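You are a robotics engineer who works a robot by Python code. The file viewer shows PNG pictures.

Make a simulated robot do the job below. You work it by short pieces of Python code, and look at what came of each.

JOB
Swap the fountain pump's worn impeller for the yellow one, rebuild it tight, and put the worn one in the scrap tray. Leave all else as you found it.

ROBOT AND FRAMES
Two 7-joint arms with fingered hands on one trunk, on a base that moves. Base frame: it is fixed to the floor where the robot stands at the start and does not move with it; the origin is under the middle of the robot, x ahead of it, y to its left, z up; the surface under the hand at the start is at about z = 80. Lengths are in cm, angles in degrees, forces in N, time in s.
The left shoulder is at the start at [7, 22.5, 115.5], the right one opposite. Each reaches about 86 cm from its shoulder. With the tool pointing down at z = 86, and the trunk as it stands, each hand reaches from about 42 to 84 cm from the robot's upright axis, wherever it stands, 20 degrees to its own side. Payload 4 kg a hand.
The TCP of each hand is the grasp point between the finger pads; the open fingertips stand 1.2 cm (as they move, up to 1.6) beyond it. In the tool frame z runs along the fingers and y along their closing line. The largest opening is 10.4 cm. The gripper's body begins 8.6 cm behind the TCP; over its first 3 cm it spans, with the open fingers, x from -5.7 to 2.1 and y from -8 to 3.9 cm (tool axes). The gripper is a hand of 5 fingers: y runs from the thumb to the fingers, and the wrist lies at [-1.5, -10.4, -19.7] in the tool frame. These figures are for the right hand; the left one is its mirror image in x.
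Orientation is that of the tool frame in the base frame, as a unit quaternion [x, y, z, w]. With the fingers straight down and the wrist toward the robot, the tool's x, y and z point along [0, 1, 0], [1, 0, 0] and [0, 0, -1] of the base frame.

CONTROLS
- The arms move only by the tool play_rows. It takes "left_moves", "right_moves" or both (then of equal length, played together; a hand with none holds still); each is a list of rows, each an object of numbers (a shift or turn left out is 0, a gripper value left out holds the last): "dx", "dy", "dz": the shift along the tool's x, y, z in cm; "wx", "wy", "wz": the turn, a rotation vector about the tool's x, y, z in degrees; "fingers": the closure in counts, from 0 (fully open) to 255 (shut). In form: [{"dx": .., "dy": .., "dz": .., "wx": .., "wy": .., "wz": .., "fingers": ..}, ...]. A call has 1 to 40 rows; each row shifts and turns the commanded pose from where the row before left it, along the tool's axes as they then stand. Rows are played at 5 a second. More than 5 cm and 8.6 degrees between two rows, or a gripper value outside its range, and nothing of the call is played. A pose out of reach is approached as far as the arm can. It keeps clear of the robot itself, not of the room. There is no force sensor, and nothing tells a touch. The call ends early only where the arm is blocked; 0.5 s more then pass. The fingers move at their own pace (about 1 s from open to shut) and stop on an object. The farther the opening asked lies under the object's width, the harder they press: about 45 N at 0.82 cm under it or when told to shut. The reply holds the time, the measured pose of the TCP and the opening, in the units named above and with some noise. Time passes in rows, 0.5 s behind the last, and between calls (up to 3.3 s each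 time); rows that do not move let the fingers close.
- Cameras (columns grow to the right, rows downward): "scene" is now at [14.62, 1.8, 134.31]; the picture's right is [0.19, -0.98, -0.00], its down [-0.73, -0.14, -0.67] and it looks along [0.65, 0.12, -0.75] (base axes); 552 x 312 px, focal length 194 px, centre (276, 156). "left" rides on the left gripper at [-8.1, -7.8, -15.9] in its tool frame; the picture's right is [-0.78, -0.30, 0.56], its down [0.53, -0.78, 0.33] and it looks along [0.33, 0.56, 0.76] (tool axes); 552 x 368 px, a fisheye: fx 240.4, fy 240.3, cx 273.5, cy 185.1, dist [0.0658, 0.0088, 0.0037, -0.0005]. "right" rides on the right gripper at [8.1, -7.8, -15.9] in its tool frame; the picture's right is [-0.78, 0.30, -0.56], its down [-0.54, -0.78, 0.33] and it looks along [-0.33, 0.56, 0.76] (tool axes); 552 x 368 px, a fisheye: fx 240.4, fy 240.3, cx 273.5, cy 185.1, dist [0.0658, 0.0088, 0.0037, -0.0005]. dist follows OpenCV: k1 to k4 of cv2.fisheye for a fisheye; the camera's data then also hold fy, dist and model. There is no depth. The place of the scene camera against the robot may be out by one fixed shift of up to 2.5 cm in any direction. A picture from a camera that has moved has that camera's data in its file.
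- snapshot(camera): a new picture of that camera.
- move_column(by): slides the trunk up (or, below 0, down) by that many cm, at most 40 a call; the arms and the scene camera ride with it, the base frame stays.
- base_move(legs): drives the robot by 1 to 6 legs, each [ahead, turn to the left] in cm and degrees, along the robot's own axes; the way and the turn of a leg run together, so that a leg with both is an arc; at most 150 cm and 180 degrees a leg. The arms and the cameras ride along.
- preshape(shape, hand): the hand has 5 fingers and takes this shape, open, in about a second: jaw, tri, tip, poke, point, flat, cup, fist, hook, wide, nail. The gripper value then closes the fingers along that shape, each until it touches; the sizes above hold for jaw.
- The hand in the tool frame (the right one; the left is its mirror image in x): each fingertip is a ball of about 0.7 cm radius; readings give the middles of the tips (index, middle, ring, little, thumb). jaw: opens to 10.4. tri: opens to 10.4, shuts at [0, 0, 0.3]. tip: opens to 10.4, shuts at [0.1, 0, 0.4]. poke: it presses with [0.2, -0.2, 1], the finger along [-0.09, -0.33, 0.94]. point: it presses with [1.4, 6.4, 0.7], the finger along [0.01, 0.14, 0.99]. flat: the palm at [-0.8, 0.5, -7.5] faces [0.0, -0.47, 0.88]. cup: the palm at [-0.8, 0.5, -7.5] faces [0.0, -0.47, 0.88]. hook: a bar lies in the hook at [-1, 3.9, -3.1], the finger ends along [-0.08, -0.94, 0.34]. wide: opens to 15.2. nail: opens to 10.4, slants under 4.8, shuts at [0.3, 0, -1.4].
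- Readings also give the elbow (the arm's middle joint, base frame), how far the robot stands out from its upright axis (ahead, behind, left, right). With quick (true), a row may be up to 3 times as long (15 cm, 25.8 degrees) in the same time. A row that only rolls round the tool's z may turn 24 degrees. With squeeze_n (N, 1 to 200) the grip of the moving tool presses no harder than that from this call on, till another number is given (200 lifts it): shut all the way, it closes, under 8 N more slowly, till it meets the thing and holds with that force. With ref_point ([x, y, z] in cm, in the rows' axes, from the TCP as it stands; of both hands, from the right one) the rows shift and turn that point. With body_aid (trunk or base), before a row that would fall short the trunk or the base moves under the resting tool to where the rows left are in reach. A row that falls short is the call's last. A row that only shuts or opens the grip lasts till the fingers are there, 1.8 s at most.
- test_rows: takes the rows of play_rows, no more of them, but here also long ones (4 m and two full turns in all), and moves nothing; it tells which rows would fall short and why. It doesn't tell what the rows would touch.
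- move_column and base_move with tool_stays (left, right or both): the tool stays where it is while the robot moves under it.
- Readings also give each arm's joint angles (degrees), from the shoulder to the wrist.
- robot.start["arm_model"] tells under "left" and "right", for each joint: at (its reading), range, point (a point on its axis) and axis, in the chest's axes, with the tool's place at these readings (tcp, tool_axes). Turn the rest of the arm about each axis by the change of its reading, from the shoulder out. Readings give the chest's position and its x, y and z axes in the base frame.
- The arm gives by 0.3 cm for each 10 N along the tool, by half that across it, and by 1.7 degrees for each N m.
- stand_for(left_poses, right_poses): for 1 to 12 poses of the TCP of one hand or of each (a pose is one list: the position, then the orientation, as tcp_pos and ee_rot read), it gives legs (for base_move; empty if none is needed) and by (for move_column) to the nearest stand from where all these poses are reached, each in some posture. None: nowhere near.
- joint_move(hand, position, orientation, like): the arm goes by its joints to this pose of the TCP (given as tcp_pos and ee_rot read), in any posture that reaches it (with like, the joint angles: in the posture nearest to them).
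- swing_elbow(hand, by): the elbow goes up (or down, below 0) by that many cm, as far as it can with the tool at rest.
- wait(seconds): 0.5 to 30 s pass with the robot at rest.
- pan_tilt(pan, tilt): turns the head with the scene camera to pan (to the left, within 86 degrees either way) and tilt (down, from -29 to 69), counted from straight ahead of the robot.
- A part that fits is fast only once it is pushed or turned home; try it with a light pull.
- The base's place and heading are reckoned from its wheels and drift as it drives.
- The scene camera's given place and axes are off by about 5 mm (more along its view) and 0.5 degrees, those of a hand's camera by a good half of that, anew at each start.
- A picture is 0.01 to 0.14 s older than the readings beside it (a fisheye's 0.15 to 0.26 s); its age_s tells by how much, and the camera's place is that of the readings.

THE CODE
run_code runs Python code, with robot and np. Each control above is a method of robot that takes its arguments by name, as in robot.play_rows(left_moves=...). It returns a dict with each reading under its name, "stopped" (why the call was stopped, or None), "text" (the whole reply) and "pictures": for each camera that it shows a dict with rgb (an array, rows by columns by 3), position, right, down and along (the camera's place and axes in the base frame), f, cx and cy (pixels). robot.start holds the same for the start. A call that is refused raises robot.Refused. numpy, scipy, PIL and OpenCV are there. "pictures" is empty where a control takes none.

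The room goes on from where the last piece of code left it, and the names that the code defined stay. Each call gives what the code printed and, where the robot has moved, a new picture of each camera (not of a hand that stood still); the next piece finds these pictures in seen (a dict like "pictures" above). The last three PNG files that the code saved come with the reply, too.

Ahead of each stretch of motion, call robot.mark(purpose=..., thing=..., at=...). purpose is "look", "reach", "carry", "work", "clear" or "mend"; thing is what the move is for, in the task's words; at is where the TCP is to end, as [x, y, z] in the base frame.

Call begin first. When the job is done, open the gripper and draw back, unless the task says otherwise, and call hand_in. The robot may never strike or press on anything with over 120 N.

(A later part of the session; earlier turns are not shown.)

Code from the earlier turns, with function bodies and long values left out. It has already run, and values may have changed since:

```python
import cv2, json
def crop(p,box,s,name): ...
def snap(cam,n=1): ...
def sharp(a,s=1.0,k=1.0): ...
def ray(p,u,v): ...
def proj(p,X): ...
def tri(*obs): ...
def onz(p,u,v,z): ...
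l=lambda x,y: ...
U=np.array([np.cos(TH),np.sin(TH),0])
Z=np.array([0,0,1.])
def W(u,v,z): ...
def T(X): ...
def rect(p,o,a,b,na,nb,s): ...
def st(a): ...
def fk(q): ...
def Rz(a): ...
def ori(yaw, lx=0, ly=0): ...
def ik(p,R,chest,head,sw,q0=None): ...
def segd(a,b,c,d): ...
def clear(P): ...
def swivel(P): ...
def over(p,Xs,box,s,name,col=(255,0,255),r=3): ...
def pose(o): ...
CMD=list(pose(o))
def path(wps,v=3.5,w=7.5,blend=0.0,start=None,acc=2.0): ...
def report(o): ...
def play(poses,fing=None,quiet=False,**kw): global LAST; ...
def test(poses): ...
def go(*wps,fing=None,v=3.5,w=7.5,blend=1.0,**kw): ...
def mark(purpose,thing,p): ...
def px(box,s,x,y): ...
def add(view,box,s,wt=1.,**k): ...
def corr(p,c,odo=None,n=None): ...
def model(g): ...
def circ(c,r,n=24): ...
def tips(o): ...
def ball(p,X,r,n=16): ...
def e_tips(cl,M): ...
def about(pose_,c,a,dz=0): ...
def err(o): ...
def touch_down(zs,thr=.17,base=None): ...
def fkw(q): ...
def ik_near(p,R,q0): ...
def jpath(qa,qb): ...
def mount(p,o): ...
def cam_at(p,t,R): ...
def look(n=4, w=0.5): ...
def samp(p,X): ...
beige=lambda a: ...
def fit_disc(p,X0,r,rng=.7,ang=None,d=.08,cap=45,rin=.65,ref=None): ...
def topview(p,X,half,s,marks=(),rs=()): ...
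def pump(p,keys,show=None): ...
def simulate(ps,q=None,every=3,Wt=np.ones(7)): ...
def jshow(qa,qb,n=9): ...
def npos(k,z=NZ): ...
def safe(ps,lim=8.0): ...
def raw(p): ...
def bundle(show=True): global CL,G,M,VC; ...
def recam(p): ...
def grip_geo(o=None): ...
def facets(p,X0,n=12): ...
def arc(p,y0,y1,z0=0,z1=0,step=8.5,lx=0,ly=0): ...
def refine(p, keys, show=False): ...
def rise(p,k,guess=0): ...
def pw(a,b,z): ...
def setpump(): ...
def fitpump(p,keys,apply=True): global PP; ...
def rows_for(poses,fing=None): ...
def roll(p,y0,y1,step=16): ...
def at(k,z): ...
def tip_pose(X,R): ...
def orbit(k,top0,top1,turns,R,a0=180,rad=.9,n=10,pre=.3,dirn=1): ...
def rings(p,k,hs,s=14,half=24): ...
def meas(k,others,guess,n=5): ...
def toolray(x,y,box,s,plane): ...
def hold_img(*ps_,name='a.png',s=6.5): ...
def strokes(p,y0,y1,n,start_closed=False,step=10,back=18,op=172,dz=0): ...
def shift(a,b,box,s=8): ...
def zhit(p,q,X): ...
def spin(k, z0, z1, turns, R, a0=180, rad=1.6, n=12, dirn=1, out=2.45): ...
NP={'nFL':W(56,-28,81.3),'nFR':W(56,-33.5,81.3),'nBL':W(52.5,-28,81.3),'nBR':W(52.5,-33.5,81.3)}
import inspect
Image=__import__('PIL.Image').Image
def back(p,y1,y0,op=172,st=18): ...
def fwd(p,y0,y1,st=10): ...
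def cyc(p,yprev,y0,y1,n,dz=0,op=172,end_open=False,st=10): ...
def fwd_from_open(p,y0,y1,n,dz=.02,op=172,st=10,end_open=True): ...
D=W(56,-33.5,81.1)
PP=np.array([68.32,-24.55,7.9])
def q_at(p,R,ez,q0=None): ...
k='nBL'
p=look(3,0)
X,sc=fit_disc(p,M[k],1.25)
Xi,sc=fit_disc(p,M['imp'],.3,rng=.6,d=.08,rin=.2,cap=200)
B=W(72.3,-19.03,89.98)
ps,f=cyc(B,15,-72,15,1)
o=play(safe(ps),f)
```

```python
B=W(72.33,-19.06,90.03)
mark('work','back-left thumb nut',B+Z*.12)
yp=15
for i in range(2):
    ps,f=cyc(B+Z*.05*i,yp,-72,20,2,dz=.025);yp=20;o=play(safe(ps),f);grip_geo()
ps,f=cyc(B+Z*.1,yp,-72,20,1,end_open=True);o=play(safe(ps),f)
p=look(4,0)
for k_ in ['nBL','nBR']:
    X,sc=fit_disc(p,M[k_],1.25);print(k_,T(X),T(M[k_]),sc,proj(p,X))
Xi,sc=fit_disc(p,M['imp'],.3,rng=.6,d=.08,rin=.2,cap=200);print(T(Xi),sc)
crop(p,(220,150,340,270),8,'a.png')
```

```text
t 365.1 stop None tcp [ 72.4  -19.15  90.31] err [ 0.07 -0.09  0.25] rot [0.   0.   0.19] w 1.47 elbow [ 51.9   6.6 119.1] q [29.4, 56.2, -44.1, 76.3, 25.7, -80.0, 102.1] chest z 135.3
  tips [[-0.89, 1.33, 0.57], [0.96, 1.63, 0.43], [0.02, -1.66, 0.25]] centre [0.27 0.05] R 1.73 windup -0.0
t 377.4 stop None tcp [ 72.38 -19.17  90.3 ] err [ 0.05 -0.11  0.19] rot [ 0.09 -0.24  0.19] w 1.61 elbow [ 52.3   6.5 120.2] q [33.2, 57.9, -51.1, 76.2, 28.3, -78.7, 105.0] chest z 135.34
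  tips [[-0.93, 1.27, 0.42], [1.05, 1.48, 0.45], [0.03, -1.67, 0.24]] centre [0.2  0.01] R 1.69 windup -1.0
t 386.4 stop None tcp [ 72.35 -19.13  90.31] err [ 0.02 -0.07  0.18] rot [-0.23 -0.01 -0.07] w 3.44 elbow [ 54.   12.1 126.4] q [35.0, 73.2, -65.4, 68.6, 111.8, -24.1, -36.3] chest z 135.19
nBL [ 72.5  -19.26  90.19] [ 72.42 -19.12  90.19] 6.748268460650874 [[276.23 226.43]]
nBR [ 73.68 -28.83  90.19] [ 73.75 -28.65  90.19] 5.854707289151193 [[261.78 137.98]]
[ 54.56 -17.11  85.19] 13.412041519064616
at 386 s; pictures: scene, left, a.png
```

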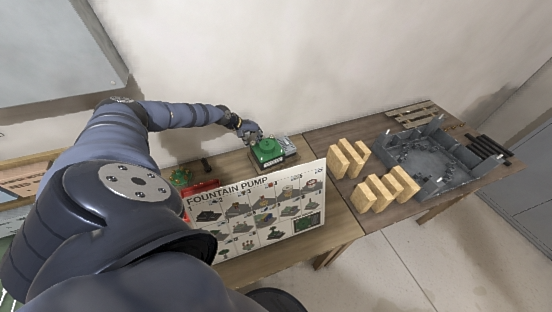

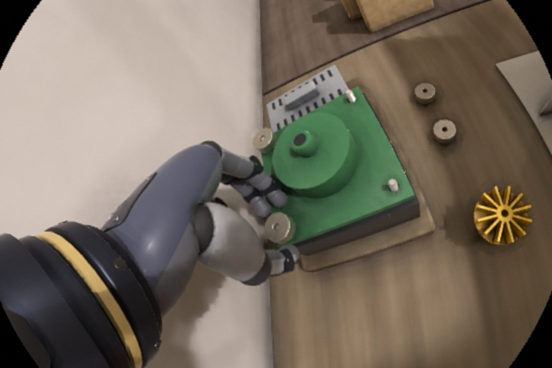

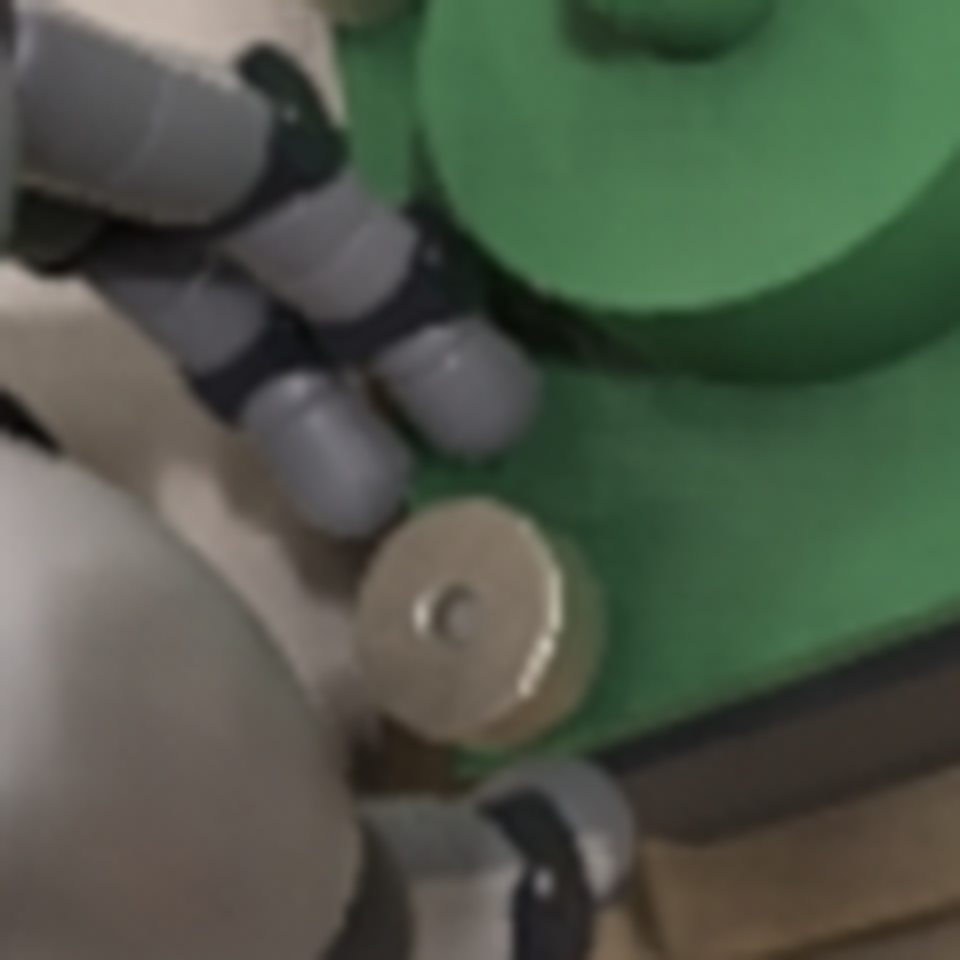

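```python
B=W(72.35,-19.1,90.08)
mark('work','back-left thumb nut',B+Z*.7)
ps,f=fwd(B,-72,20);o=play(safe(ps),f,quiet=True)
for i in range(4):
    ps,f=cyc(B+Z*(.025+.05*i),20,-72,20,2,dz=.025);o=play(safe(ps),f);grip_geo()
p0=look(3,0);B1=CMD[0].copy()
o=play([(B1+Z*.3,ori(20)),(B1+Z*.6,ori(20))],255);grip_geo()
p1=look(3,0);hold_img(p0,p1)
```

```text
t 403.0 stop None tcp [ 72.44 -19.06  90.21] err [0.09 0.04 0.08] rot [ 0.25 -0.07  0.29] w 1.85 elbow [ 53.3   6.  121.9] q [39.1, 60.1, -61.0, 76.3, 32.6, -76.9, 108.3] chest z 135.38
  tips [[-0.8, 1.57, 0.38], [0.78, 1.46, 0.36], [0.0, -1.84, 0.28]] centre [-0.12 -0.07] R 1.77 windup 0.0
t 415.9 stop None tcp [ 72.47 -19.01  90.13] err [ 0.12  0.09 -0.05] rot [ 0.01 -0.16  0.19] w 1.64 elbow [ 53.7   5.8 122.6] q [42.3, 60.9, -66.1, 76.2, 34.4, -75.6, 109.8] chest z 135.37
  tips [[-0.92, 1.33, 0.34], [0.87, 1.43, 0.41], [0.11, -1.78, 0.25]] centre [ 0.06 -0.07] R 1.71 windup 2.0
t 428.7 stop None tcp [ 72.35 -19.01  90.38] err [0.   0.09 0.15] rot [-0.16 -0.01 -0.12] w 1.83 elbow [ 53.5   6.  122.5] q [40.8, 60.6, -63.9, 76.3, 33.7, -75.9, 108.9] chest z 135.33
  tips [[-0.8, 1.54, 0.4], [0.87, 1.43, 0.41], [0.11, -1.78, 0.25]] centre [-0.07 -0.04] R 1.75 windup 1.0
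t 441.4 stop None tcp [ 72.37 -19.05  90.29] err [0.02 0.05 0.01] rot [-0.07 -0.25  0.04] w 1.52 elbow [ 53.8   6.4 122.3] q [41.1, 60.9, -64.3, 76.8, 33.7, -76.2, 109.5] chest z 135.19
  tips [[-1.04, 1.29, 0.49], [0.87, 1.43, 0.41], [0.11, -1.78, 0.25]] centre [ 0.02 -0.06] R 1.72 windup 4.0
t 442.0 stop None tcp [ 72.37 -19.01  90.48] err [ 0.02  0.09 -0.4 ] rot [ 0.01 -0.16 -0.06] w 1.53 elbow [ 53.6   6.2 122.9] q [41.2, 61.2, -64.1, 77.3, 33.9, -76.6, 109.2] chest z 135.1
  tips [[-1.04, 1.29, 0.49], [0.87, 1.43, 0.41], [0.01, -1.81, 0.29]] centre [ 0.02 -0.08] R 1.73 windup 2.0
at 442 s; pictures: scene, left, a.png
```

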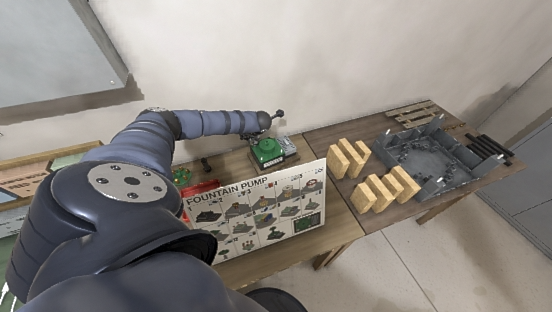

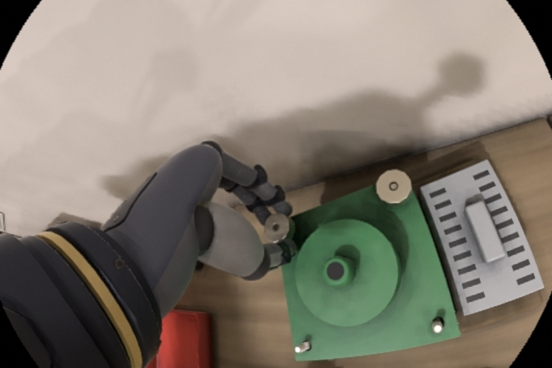

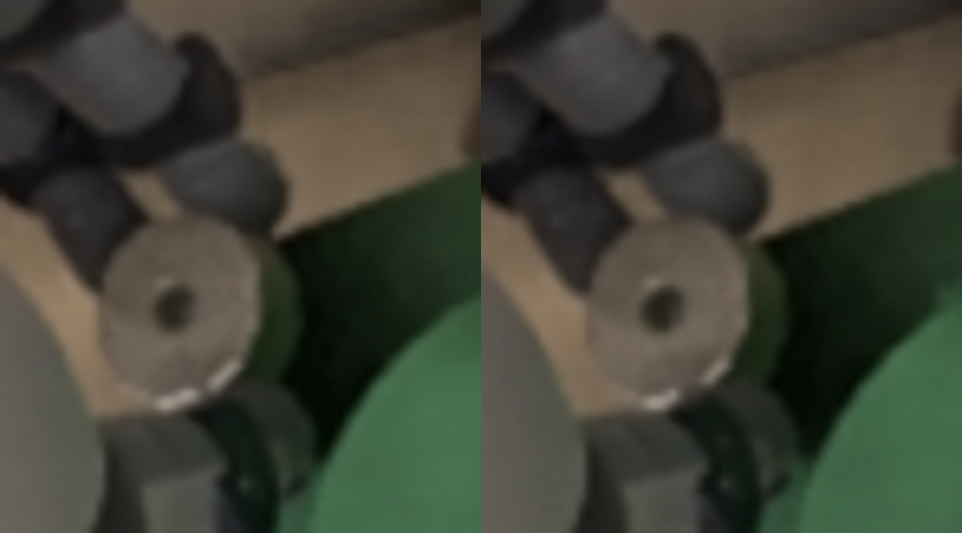

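```python
B=W(72.35,-19.08,90.28)
mark('work','back-left thumb nut',B+Z*.6)
ps,f=cyc(B,20,-72,20,2,dz=.025);ps=[(B,ori(20))]+ps;f=[255]+f
o=play(safe(ps),f);grip_geo()
p0=look(3,0);B1=CMD[0].copy()
o=play([(B1+Z*.25,ori(20)),(B1+Z*.5,ori(20))],255);grip_geo()
p1=look(3,0);hold_img(p0,p1)
```

```text
t 454.8 stop None tcp [ 72.38 -19.05  90.38] err [0.03 0.03 0.07] rot [-0.32 -0.01  0.27] w 1.58 elbow [ 53.9   6.8 123.2] q [41.8, 62.6, -66.8, 78.1, 34.0, -72.5, 107.7] chest z 135.28
t 455.4 stop None tcp [ 72.4  -19.04  90.38] err [0.05 0.04 0.07] rot [0.32 0.02 0.29] w 1.57 elbow [ 53.7   5.7 122.8] q [42.5, 60.8, -66.2, 76.1, 34.8, -76.0, 109.4] chest z 135.28
  tips [[-0.8, 1.37, 0.4], [0.91, 1.56, 0.47], [0.01, -1.81, 0.29]] centre [ 0.22 -0.06] R 1.76 windup -1.0
t 456.1 stop None tcp [ 72.28 -19.01  90.77] err [-0.07  0.07 -0.04] rot [0.08 0.09 0.04] w 1.61 elbow [ 53.8   5.9 123.4] q [42.6, 61.4, -66.0, 77.0, 34.8, -76.3, 109.5] chest z 135.28
  tips [[-0.9, 1.21, 0.43], [0.91, 1.56, 0.47], [0.01, -1.81, 0.29]] centre [ 0.29 -0.08] R 1.75 windup 0.0
at 456 s; pictures: scene, left, a.png
```

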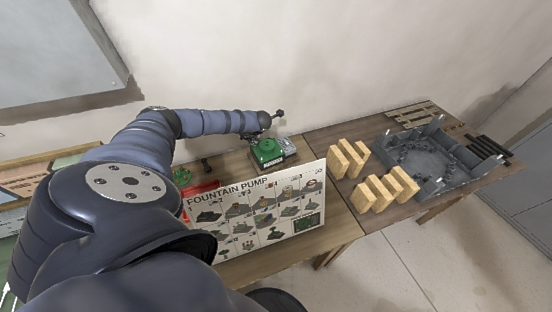

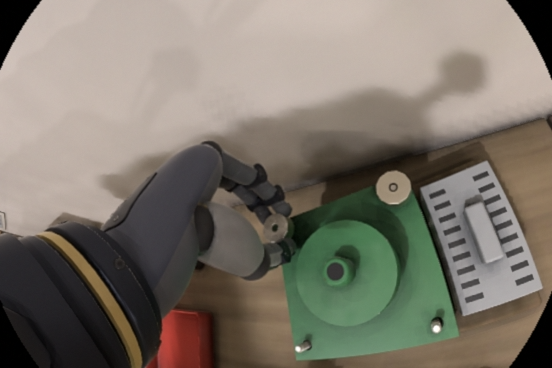

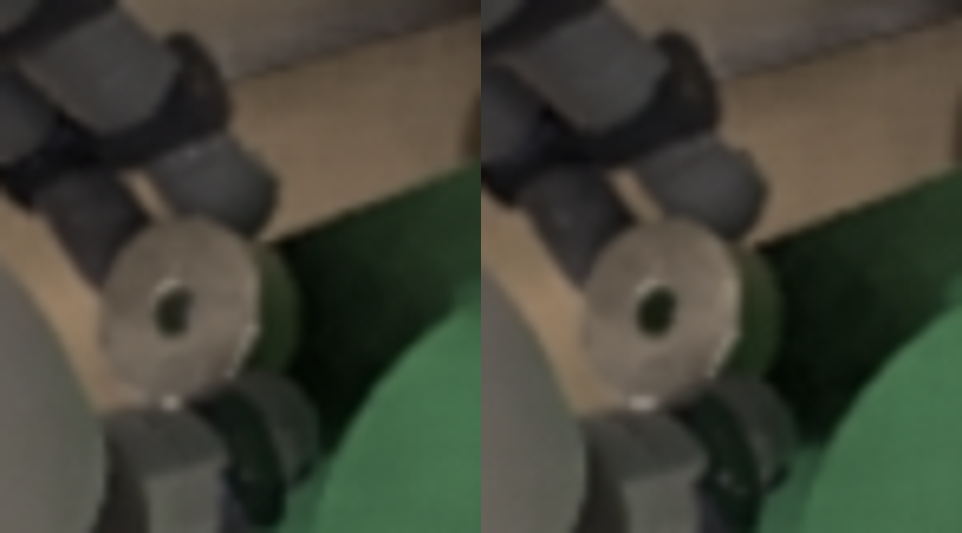

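```python
mark('carry','back-left thumb nut',B+Z*2.6)
o=play(path([(B+Z*2.6,ori(20))],v=.7),255);grip_geo()
p2=look(3,0);hold_img(p1,p2)
for D in (W(52,-28,81.1),W(56,-39,81.1),W(52.5,-31,81.1),W(61,-11,81.1)):
  for yaw in (-70,):
    ps=path([(B+Z*5+W(-2,0,0)-W(0,0,0),ori(5)),(D+Z*13+U*2,ori(yaw+15)),(D+Z*6,ori(yaw)),(D,ori(yaw))],blend=1)
    print(T(D),yaw,len(ps),simulate(ps,every=0))
```

```text
t 457.3 stop None tcp [ 72.33 -19.07  92.97] err [-0.02  0.01  0.09] rot [0.08 0.09 0.14] w 1.6 elbow [ 54.2   6.7 124.2] q [43.6, 63.2, -64.9, 80.0, 35.8, -78.8, 108.6] chest z 135.28
  tips [[-0.9, 1.21, 0.43], [0.91, 1.56, 0.47], [0.04, -1.78, 0.33]] centre [ 0.28 -0.06] R 1.74 windup 1.0
[ 52.  -28.   81.1] -70 15 (array([ 33.95,  58.48, -78.  ,  88.59,  17.51, -27.05,  62.79]), np.float64(8.209252082402964))
[ 56.  -39.   81.1] -70 15 (array([ 46.13,  42.87, -80.03,  63.67,  43.97, -24.25,  36.54]), np.float64(10.655075240709253))
[ 52.5 -31.   81.1] -70 15 (array([ 37.21,  54.6 , -78.46,  83.87,  22.92, -27.33,  57.62]), np.float64(8.743738521966455))
[ 61.  -11.   81.1] -70 15 (array([  9.5 ,  76.33, -63.69,  85.48, -19.33,  -3.46,  97.36]), np.float64(14.731620445605742))
at 457 s; pictures: scene, left, a.png
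```

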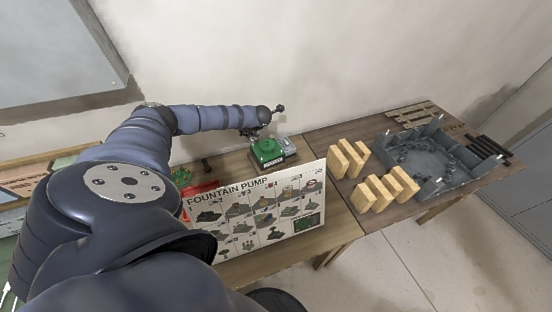

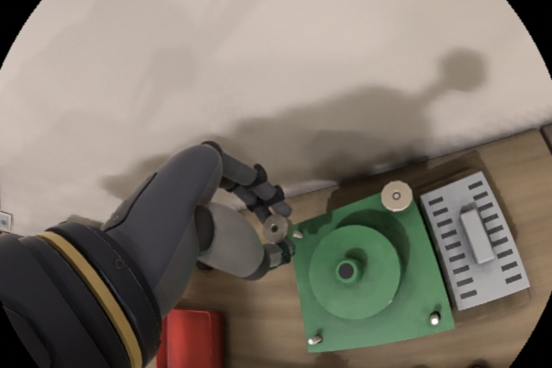

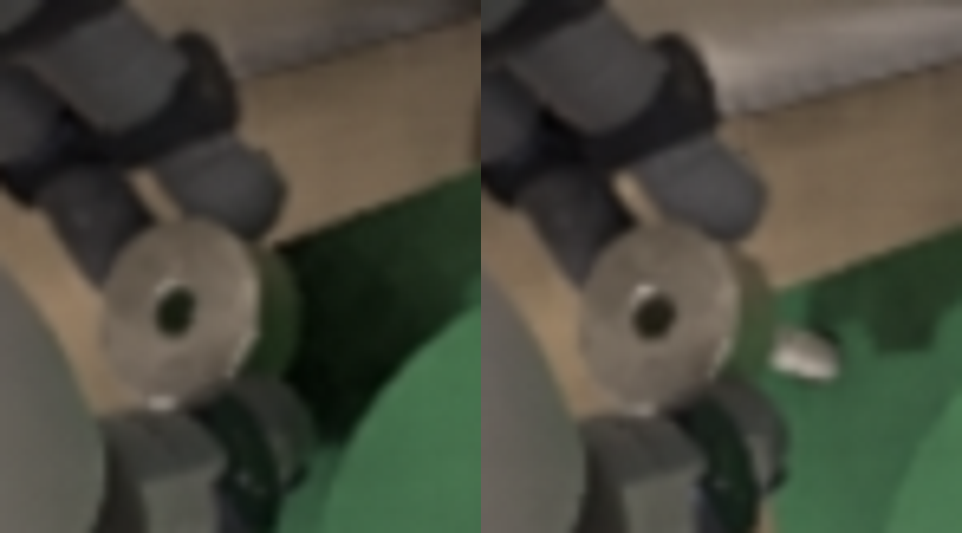

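```python
D=W(56,-39,81.1);yaw=-70
mark('carry','back-left thumb nut',D)
ps=path([(W(70.5,-20.5,96),ori(10)),(W(58,-36,94),ori(yaw+15)),(D+Z*6,ori(yaw)),(D+Z*1.2,ori(yaw))],blend=1)+[(D+Z*.5,ori(yaw)),(D,ori(yaw))]
o=play(safe(ps),255);grip_geo()
p=look(3,0);hold_img(p2,p)
```

```text
t 461.1 stop None tcp [ 55.87 -39.06  81.25] err [-0.13 -0.06  0.15] rot [0.11 0.12 0.22] w 1.6 elbow [ 50.1  -3.2 118.1] q [45.9, 42.7, -79.4, 63.5, 44.3, -24.7, 35.9] chest z 135.29
  tips [[-0.9, 1.21, 0.43], [0.87, 1.47, 0.42], [0.04, -1.74, 0.29]] centre [ 0.19 -0.07] R 1.68 windup 1.0
at 461 s; pictures: scene, left, a.png
```

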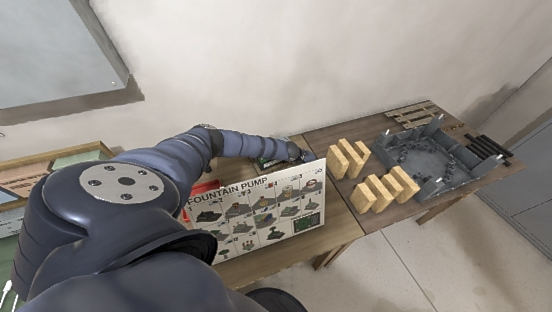

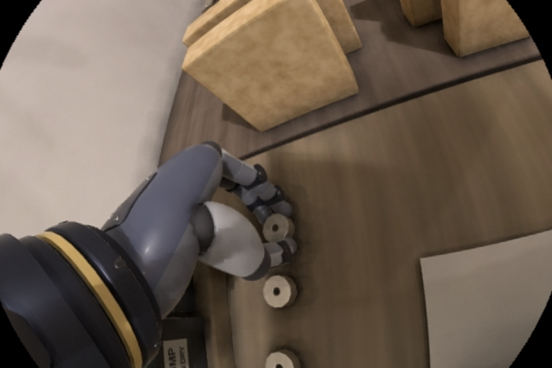

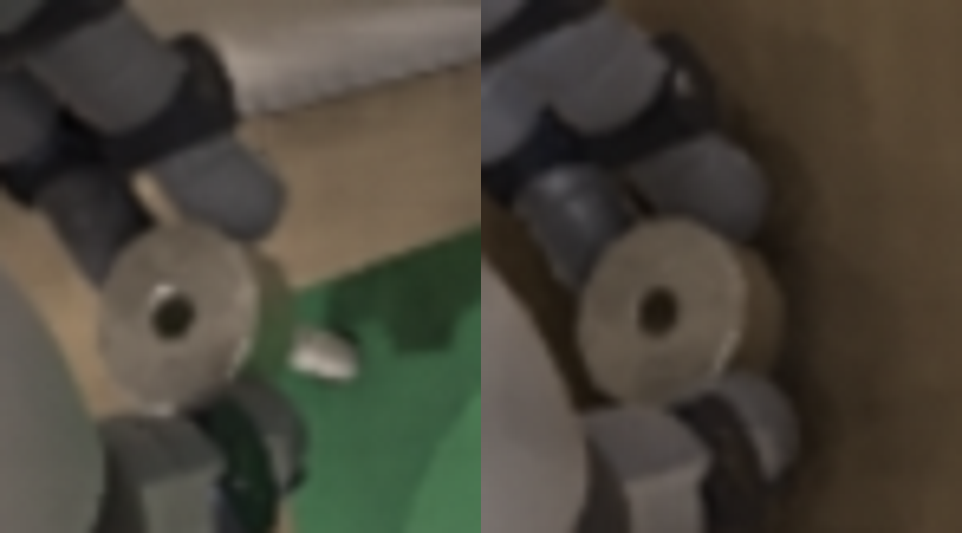

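```python
t,R=p['tcp']
def tool_pt(u,v,x0):
    o_,d=ray(p,u,v);o_=R.T@(o_-t);d=R.T@d;s=(x0-o_[0])/d[0];return o_+s*d
im=over(p,[],(235,215,315,295),12,None)
for yy in np.arange(-6,0,.5):
    for zz in np.arange(-5,1.1,.5):
        q=proj(p,t+R@np.array([0,yy,zz]))[0];c=(int((q[0]+.5-235)*12),int((q[1]+.5-215)*12))
        cv2.circle(im,c,3 if (yy%1==0 and zz%1==0) else 1,(255,0,255),-1)
        if yy%1==0 and zz%1==0: cv2.putText(im,f'{int(yy)},{int(zz)}',(c[0]+3,c[1]-3),0,.4,(255,255,0),1)
Image.fromarray(im).save('a.png')
```

```text
at 461 s; pictures: a.png
```

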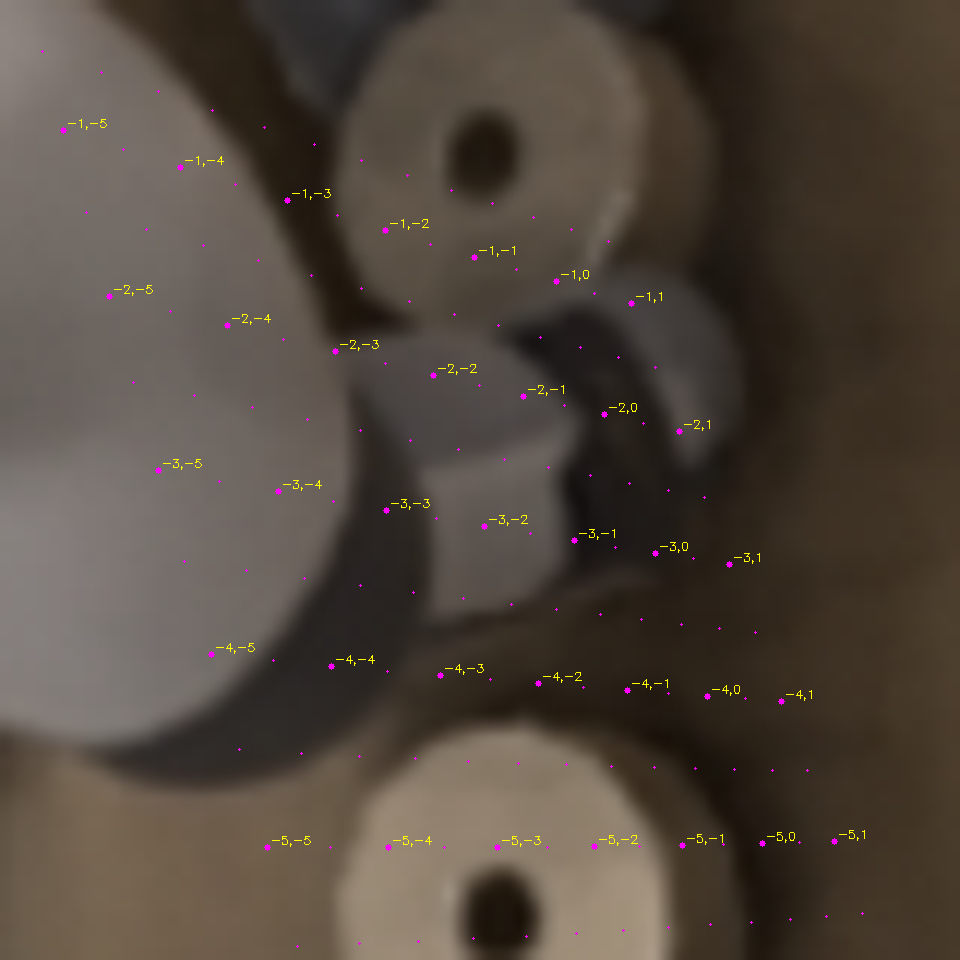

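```python
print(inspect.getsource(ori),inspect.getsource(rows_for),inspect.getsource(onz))
# wall / table junction in the picture taken at the back-left nut
g=p1['rgb'].astype(float)
for x in (330,360,450,480,520):
    col=g[100:220,x];d=np.abs(np.diff(cv2.GaussianBlur(col[:,None],(1,3),0)[:,0],axis=0)).sum(1)
    ys=np.argsort(-d)[:3]+100.5
    print(x,[(y,T(onz(p1,x,y,80.05))[:2].round(1).tolist()) for y in ys])
crop(p1,(280,100,552,230),4,'a.png')
B=W(73.68,-28.75,90.0)
for ly in (-8,8):
    R_=ori(-65,0,ly);print(ly,T(B+R_@np.array([5.6,2.5,-9.])),T(B+R_@np.array([1.5,-10.4,-19.7])))
```

```text
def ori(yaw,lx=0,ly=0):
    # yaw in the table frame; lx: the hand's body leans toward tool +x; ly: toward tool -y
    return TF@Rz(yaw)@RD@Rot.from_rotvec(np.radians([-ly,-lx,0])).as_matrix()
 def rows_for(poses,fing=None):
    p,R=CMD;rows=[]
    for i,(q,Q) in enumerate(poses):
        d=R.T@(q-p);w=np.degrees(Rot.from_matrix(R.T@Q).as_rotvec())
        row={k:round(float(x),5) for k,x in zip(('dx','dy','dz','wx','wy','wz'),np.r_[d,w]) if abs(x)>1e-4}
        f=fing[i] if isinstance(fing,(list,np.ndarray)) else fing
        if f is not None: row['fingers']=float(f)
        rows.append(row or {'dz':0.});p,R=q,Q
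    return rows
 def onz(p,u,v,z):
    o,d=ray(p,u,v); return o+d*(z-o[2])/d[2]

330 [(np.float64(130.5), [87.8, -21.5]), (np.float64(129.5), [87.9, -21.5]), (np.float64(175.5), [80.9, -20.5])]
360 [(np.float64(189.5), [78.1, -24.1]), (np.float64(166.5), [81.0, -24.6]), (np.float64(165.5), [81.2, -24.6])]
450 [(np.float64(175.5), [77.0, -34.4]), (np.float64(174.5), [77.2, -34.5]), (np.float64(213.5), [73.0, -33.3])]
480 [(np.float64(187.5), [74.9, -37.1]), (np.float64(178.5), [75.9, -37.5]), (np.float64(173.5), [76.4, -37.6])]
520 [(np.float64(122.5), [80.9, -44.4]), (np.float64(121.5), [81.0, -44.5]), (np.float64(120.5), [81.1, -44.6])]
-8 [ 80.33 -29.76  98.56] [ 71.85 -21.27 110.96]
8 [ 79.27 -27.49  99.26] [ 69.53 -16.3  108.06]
at 461 s; pictures: a.png
```

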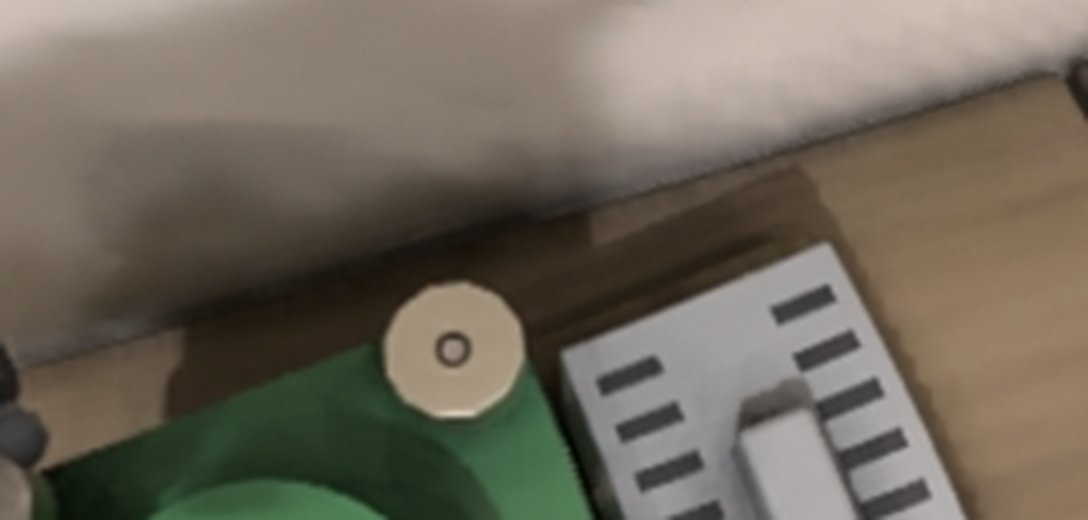

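```python
NP['nBL']=W(55.9,-39.05,81.2)
B=W(73.68,-28.75,90.0)
for y0 in (-95,-100):
    ps=path([(W(56,-39,88),ori(-70)),(W(60,-36.5,95),ori(-75)),(B+Z*5.5-U*1.5,ori(y0+3)),(B+Z*3,ori(y0))],blend=1.2)
    q,mc=simulate(ps,every=0);print(q.round(0),mc)
    ps2=[(B,ori(y0))]+roll(B,y0,40,10)+roll(B+Z*2.2,40,y0,18)
    q,mc=simulate(ps2,q=q,every=2);print(mc)
```

```text
[ 53.  54. -65.  39. 118. -51. -69.] 11.14770620898895
[ 73.7 -28.7  90. ] e 0.0 clr 16.7 elbow [ 53.  -2. 122.] [ 52.  49. -63.  30. 120. -52. -76.]
[ 73.7 -28.7  90. ] e 0.0 clr 17.7 elbow [ 54.   2. 123.] [ 50.  56. -69.  45. 114. -37. -51.]
[ 73.7 -28.7  90. ] e 0.01 clr 19.8 elbow [ 55.   3. 125.] [ 55.  60. -84.  58.  91. -23.  -3.]
[ 73.7 -28.7  90. ] e 0.01 clr 20.0 elbow [ 55.   3. 125.] [ 57.  60. -87.  64.  54. -29.  49.]
[ 73.7 -28.7  90. ] e 0.0 clr 19.2 elbow [ 54.   2. 125.] [ 56.  58. -83.  66.  41. -44.  75.]
[ 73.7 -28.7  90. ] e 0.0 clr 18.3 elbow [ 54.  -0. 123.] [ 56.  53. -81.  63.  38. -58.  91.]
[ 73.7 -28.7  90. ] e 0.0 clr 17.2 elbow [ 53.  -4. 123.] [ 57.  46. -79.  55.  39. -70. 103.]
[ 73.7 -28.7  90. ] e 0.0 clr 15.9 elbow [ 51.  -8. 122.] [ 59.  38. -77.  42.  42. -79. 112.]
[ 73.7 -28.7  92.2] e 0.0 clr 17.3 elbow [ 52.  -6. 123.] [ 60.  42. -77.  49.  41. -81. 111.]
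[ 73.7 -28.7  92.2] e 0.0 clr 19.1 elbow [ 54.   0. 124.] [ 58.  54. -81.  66.  39. -62.  91.]
[ 73.7 -28.7  92.2] e 0.0 clr 20.5 elbow [ 55.   4. 126.] [ 57.  62. -84.  69.  49. -37.  58.]
[ 73.7 -28.7  92.2] e 0.02 clr 20.1 elbow [ 55.   4. 126.] [ 55.  61. -79.  57. 102. -29. -23.]
[ 73.7 -28.7  92.2] e 0.01 clr 18.0 elbow [ 54.  -0. 123.] [ 53.  53. -66.  37. 120. -51. -71.]
15.524702703630338
[ 55.  51. -64.  33. 119. -56. -77.] 11.14770620898895
[ 73.7 -28.7  90. ] e 0.0 clr 16.5 elbow [ 52.  -4. 122.] [ 55.  45. -63.  20. 121. -58. -85.]
[ 73.7 -28.7  90. ] e 0.0 clr 17.4 elbow [ 54.   1. 122.] [ 50.  54. -67.  41. 117. -41. -59.]
[ 73.7 -28.7  90. ] e 0.0 clr 19.4 elbow [ 55.   3. 125.] [ 54.  60. -81.  56.  98. -25. -15.]
[ 73.7 -28.7  90. ] e 0.01 clr 20.1 elbow [ 55.   3. 126.] [ 57.  60. -88.  64.  58. -27.  43.]
[ 73.7 -28.7  90. ] e 0.0 clr 19.3 elbow [ 54.   2. 125.] [ 56.  58. -84.  66.  42. -42.  73.]
[ 73.7 -28.7  90. ] e 0.0 clr 18.4 elbow [ 54.  -0. 124.] [ 56.  53. -82.  64.  38. -57.  90.]
[ 73.7 -28.7  90. ] e 0.0 clr 17.3 elbow [ 53.  -4. 123.] [ 57.  47. -80.  56.  39. -70. 103.]
[ 73.7 -28.7  90. ] e 0.0 clr 15.9 elbow [ 51.  -8. 122.] [ 59.  38. -77.  42.  42. -79. 112.]
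[ 73.7 -28.7  92.2] e 0.0 clr 17.3 elbow [ 52.  -6. 123.] [ 60.  42. -77.  50.  42. -80. 111.]
[ 73.7 -28.7  92.2] e 0.0 clr 19.2 elbow [ 54.   0. 125.] [ 58.  55. -81.  67.  39. -61.  90.]
[ 73.7 -28.7  92.2] e 0.01 clr 20.7 elbow [ 55.   4. 126.] [ 58.  62. -85.  68.  51. -34.  54.]
[ 73.7 -28.7  92.2] e 0.04 clr 19.7 elbow [ 55.   4. 125.] [ 54.  61. -76.  55. 108. -31. -33.]
[ 73.7 -28.7  92.2] e 0.02 clr 17.8 elbow [ 53.  -2. 123.] [ 55.  50. -65.  30. 121. -56. -79.]
15.550571362027389
at 461 s; pictures: none, as the robot has not moved
```

```python
k='nBR';y0=-92
mark('clear','back-left thumb nut',W(56,-39,88))
o=play([(D,ori(-70))],172,quiet=True)
mark('reach','back-right thumb nut',B+Z*2.6)
ps=path([(W(56,-39,88),ori(-70)),(W(60,-36.5,95),ori(-75)),(B+Z*5.5-U*1.5,ori(y0+3)),(B+Z*2.6,ori(y0))],blend=1.2)
o=play(safe(ps),172)
p=look(4,0)
for k_ in ['nBR']:
    X,sc=fit_disc(p,M[k_],1.25);print(k_,T(X),T(M[k_]),sc,proj(p,X))
Xi,sc=fit_disc(p,M['imp'],.3,rng=.6,d=.08,rin=.2,cap=200);print(T(Xi),sc,proj(p,Xi))
over(p,circ(M[k],1.27)+[M['nFL'],M['nFR'],M['nBL']],(200,130,460,330),4,'a.png',r=2)
```

```text
t 465.3 stop None tcp [ 73.42 -28.77  92.62] err [-0.26 -0.02  0.02] rot [ 0.11 -0.02  0.32] w 3.45 elbow [ 53.8   1.5 123.2] q [51.9, 54.8, -64.6, 41.7, 116.2, -47.7, -64.3] chest z 135.35
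nBR [ 73.6  -28.49  90.19] [ 73.75 -28.65  90.19] 6.810756425941032 [[291.1  236.03]]
[ 54.48 -16.96  85.19] 11.687461583022667 [[548.4  236.76]]
at 465 s; pictures: scene, left, a.png
```

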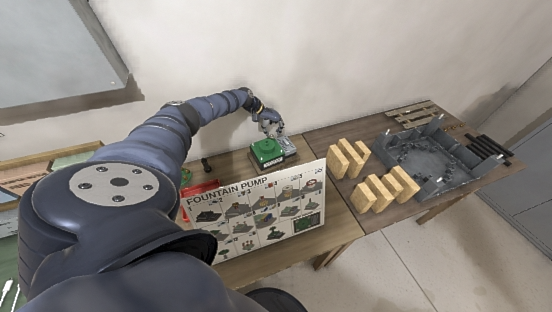

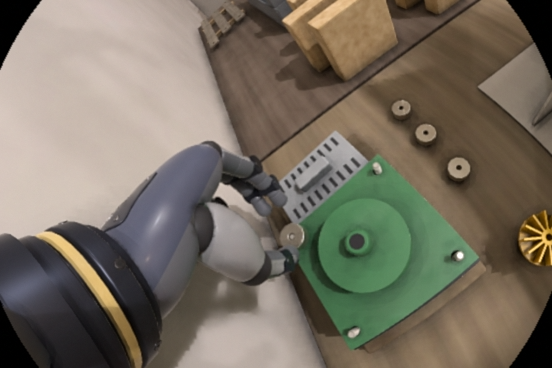

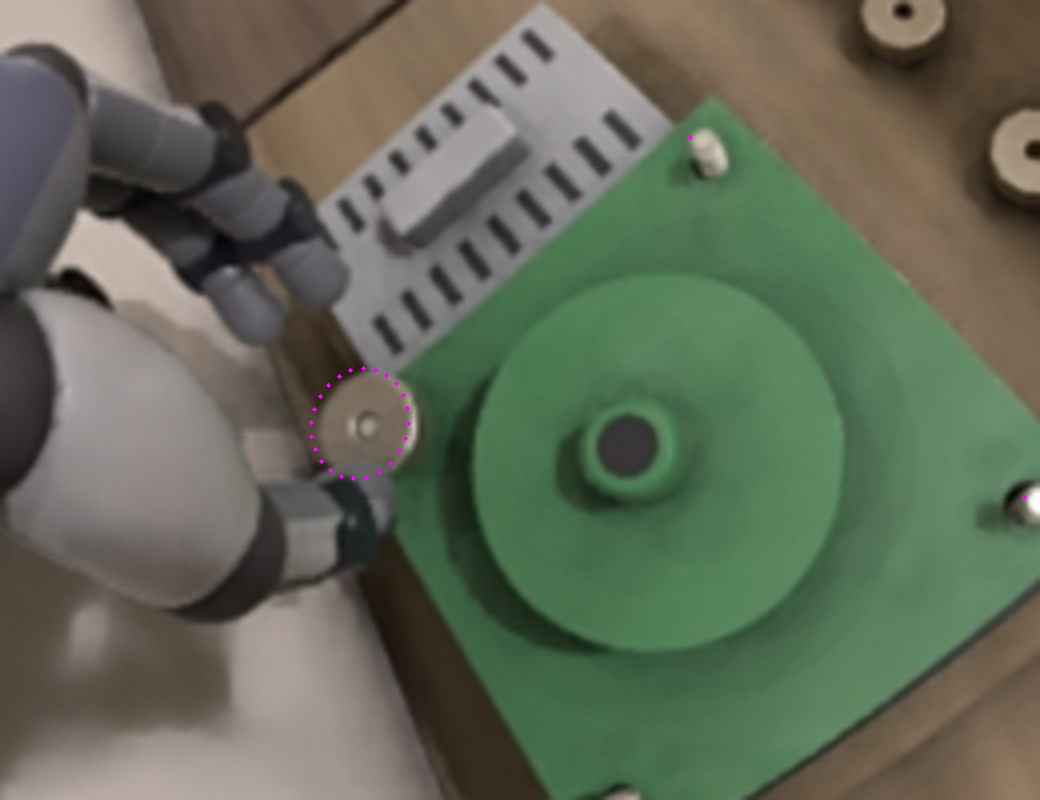

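```python
B=W(73.7,-28.66,90.08)
mark('reach','back-right thumb nut',B)
ps=path([(B,ori(y0))],v=1.2)
o=play(safe(ps+[(B,ori(y0))]),[172]*len(ps)+[255]);grip_geo()
mark('work','back-right thumb nut',B)
o=play(safe(roll(B,y0,-38,8)),255);grip_geo()
p=look(3,0);crop(p,(220,180,340,300),8,'a.png')
```

```text
t 467.6 stop None tcp [ 73.67 -28.72  90.12] err [-0.03 -0.06  0.04] rot [ 0.21 -0.14  0.21] w 1.66 elbow [ 53.1  -0.3 122. ] q [50.5, 51.1, -62.7, 35.2, 117.3, -48.0, -69.4] chest z 135.35
  tips [[-0.95, 1.3, 0.39], [0.9, 1.24, 0.39], [-0.05, -1.96, 0.28]] centre [-0.07 -0.21] R 1.75 windup -0.0
t 469.7 stop None tcp [ 73.95 -28.62  90.14] err [0.25 0.04 0.06] rot [0.  0.  0.1] w 1.57 elbow [ 54.7   2.9 126. ] q [59.3, 60.3, -90.5, 65.4, 50.5, -31.2, 57.9] chest z 135.32
  tips [[-0.8, 1.16, 0.35], [0.9, 1.24, 0.39], [0.01, -1.95, 0.36]] centre [ 0.12 -0.26] R 1.69 windup -1.0
at 470 s; pictures: scene, left, a.png
```

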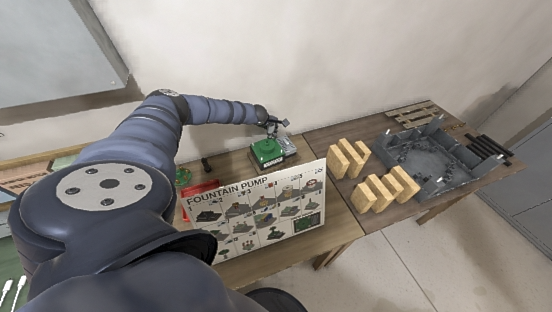

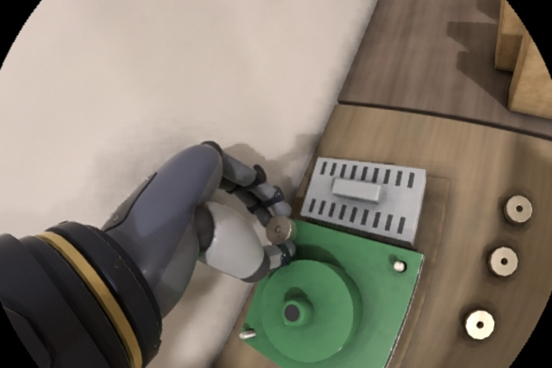

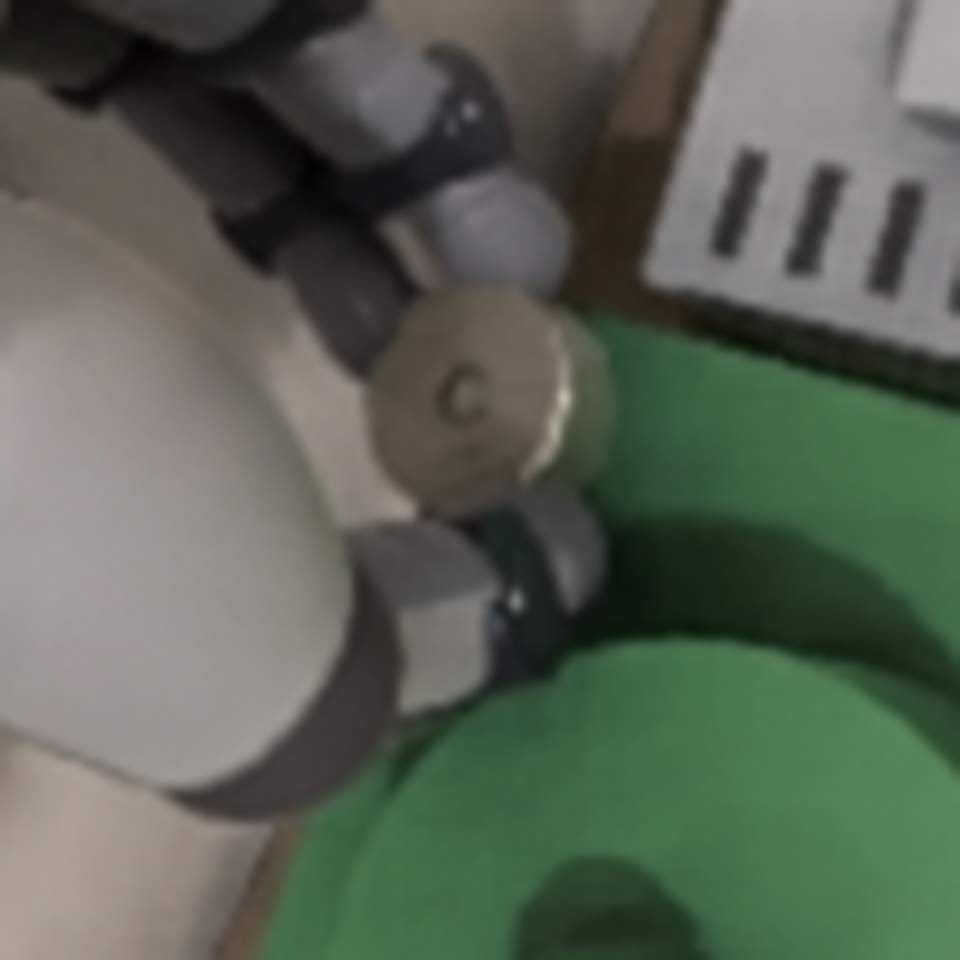

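```python
def hop(p,ya,yb,h=2.2,op=172,st=19):
    # open, rise, roll over the dome, sink
    ps=[(p,ori(ya)),(p+Z*h*.6,ori(ya+np.sign(yb-ya)*4)),(p+Z*h,ori(ya+np.sign(yb-ya)*12))]
    ps+=roll(p+Z*h,ya+np.sign(yb-ya)*12,yb-np.sign(yb-ya)*11,st)
    ps+=[(p+Z*h*.6,ori(yb-np.sign(yb-ya)*3)),(p+Z*h*.15,ori(yb)),(p,ori(yb))]
    return ps,[op]*len(ps)
def cyc2(p,yprev,y0,y1,n,dz=0,st=10):
    ps=[];f=[]
    for i in range(n):
        q=p+Z*dz*i
        a,b=hop(q,yprev if i==0 else y1,y0);ps+=a;f+=b
        a,b=fwd(q,y0,y1,st);ps+=a;f+=b
    return ps,f
B=W(73.68,-28.64,90.08)
mark('work','back-right thumb nut',B)
o=play(safe(roll(B,-38,38,9)),255);grip_geo()
ps,f=cyc2(B+Z*.02,38,y0,38,1);print(len(ps));o=play(safe(ps),f);grip_geo()
ps,f=hop(B+Z*.05,38,y0);o=play(safe(ps),f)
p=look(4,0)
X,sc=fit_disc(p,M[k],1.25);print(T(X),sc)
def pumpcheck(p,zs=90.15):
    out={}
    for kk,r,z,kw in (('dome',3.45,91.5,{}),):
        X,sc=fit_disc(p,pw(0,0,z),r,rng=.8);out[kk]=(T(X)[:2],round(sc,1))
    for kk in ('nFL','nFR','nBL'):
        X0=NP[kk].copy();X0[2]=81.45;X,sc=fit_disc(p,X0,1.25);out['p'+kk]=(T(X)[:2],round(sc,1))
    return out
print(pumpcheck(p),PP)
crop(p,(220,150,340,270),8,'a.png')
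```

```text
t 472.1 stop None tcp [ 73.85 -28.41  90.25] err [0.17 0.23 0.17] rot [-0.09 -0.35  0.33] w 1.44 elbow [ 50.7  -8.5 122.2] q [60.8, 37.8, -79.8, 40.3, 44.2, -79.6, 114.2] chest z 135.21
  tips [[-0.85, 1.35, 0.38], [0.9, 1.24, 0.39], [-0.03, -2.02, 0.33]] centre [-0.07 -0.25] R 1.78 windup -1.0
28
t 480.1 stop None tcp [ 74.12 -28.47  90.25] err [0.44 0.17 0.15] rot [-0.25 -0.39 -0.04] w 1.42 elbow [ 50.4  -8.8 121.8] q [59.9, 37.3, -77.2, 39.8, 42.2, -79.6, 113.4] chest z 135.26
  tips [[-0.99, 0.88, 0.54], [0.91, 1.26, 0.33], [-0.03, -2.02, 0.33]] centre [ 0.24 -0.32] R 1.72 windup 0.0
t 484.3 stop None tcp [ 73.68 -28.73  90.32] err [-0.   -0.09  0.19] rot [-0.07  0.36  0.21] w 3.33 elbow [ 53.1  -0.4 122. ] q [51.0, 51.0, -63.7, 34.3, 118.9, -48.4, -70.3] chest z 135.38
[ 73.65 -28.74  90.19] 7.667639393321783
{'dome': (array([ 68.11, -24.66]), np.float64(7.2)), 'pnFL': (array([ 55.77, -28.11]), np.float64(10.5)), 'pnFR': (array([ 55.87, -34.01]), np.float64(9.4)), 'pnBL': (array([ 55.81, -39.06]), np.float64(7.9))} [ 68.32 -24.55   7.9 ]
at 484 s; pictures: scene, left, a.png
```

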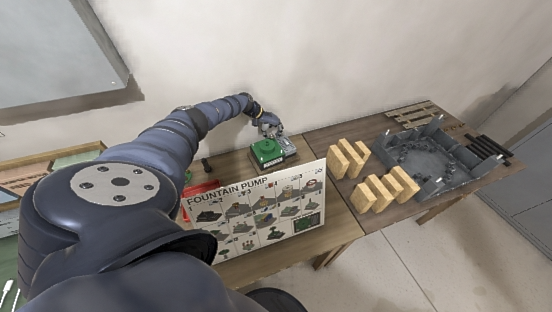

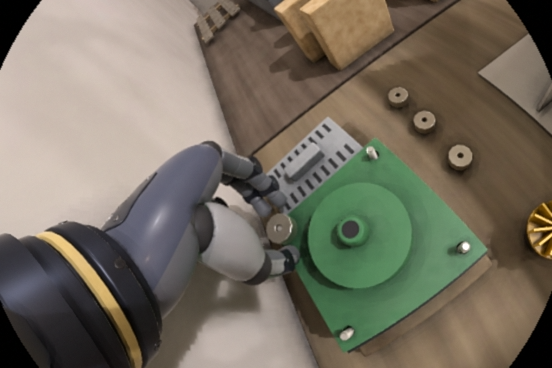

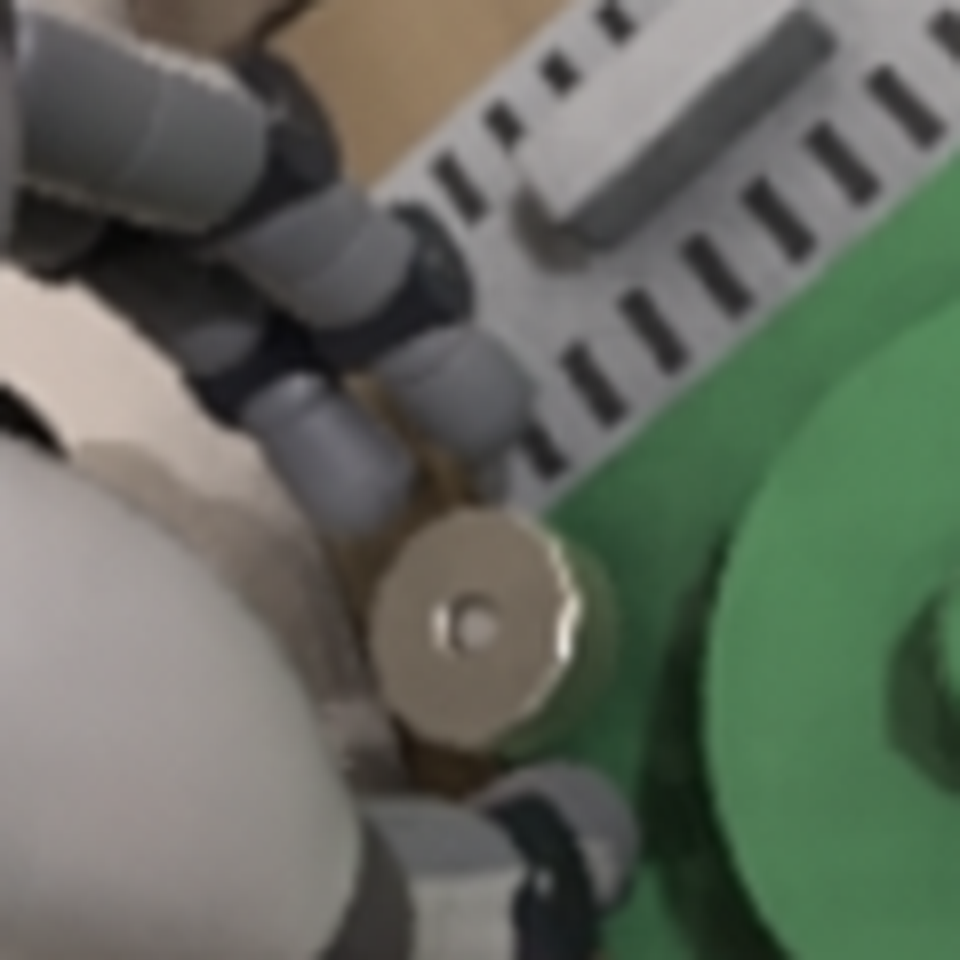

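```python
B=W(73.62,-28.68,90.08)
mark('work','back-right thumb nut',B+Z*.15)
ps,f=fwd(B,y0,38);o=play(safe(ps),f,quiet=True)
for i in range(4):
    ps,f=cyc2(B+Z*.035*(i+1),38,y0,38,1);o=play(safe(ps),f);grip_geo()
p=look(3,0)
```

```text
t 496.5 stop None tcp [ 73.85 -28.7   90.3 ] err [ 0.23 -0.02  0.19] rot [ 0.39 -0.25  0.69] w 1.76 elbow [ 50.1  -9.1 121.3] q [58.2, 36.0, -71.4, 38.5, 37.9, -81.1, 112.0] chest z 135.35
  tips [[-0.86, 1.3, 0.39], [0.91, 1.44, 0.45], [0.05, -1.71, 0.15]] centre [ 0.14 -0.04] R 1.67 windup 0.0
t 504.7 stop None tcp [ 73.85 -28.54  90.29] err [0.23 0.14 0.14] rot [ 0.3  -0.6  -0.14] w 1.74 elbow [ 50.6  -8.7 121.5] q [59.1, 37.4, -75.2, 40.5, 40.3, -80.5, 113.1] chest z 135.24
  tips [[-0.89, 1.23, 0.43], [0.93, 1.35, 0.44], [-0.07, -1.89, 0.28]] centre [ 0.12 -0.17] R 1.73 windup -2.0
t 512.7 stop None tcp [ 73.96 -28.59  90.27] err [0.34 0.09 0.08] rot [ 0.07 -0.32 -0.04] w 1.64 elbow [ 50.6  -8.7 121.5] q [58.6, 36.8, -73.3, 39.4, 39.2, -80.5, 112.3] chest z 135.36
  tips [[-0.92, 1.03, 0.35], [0.91, 1.41, 0.4], [-0.07, -1.89, 0.28]] centre [ 0.29 -0.2 ] R 1.73 windup -1.0
t 521.4 stop None tcp [ 73.9  -28.61  90.29] err [0.28 0.07 0.07] rot [ 0.1  -0.47 -0.14] w 1.63 elbow [ 50.3  -8.9 121.5] q [58.7, 36.8, -73.7, 39.4, 39.3, -80.4, 112.4] chest z 135.47
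  tips [[-0.97, 1.16, 0.35], [0.92, 1.27, 0.55], [0.05, -1.86, 0.33]] centre [ 0.06 -0.18] R 1.68 windup 1.0
at 521 s; pictures: scene, left
```

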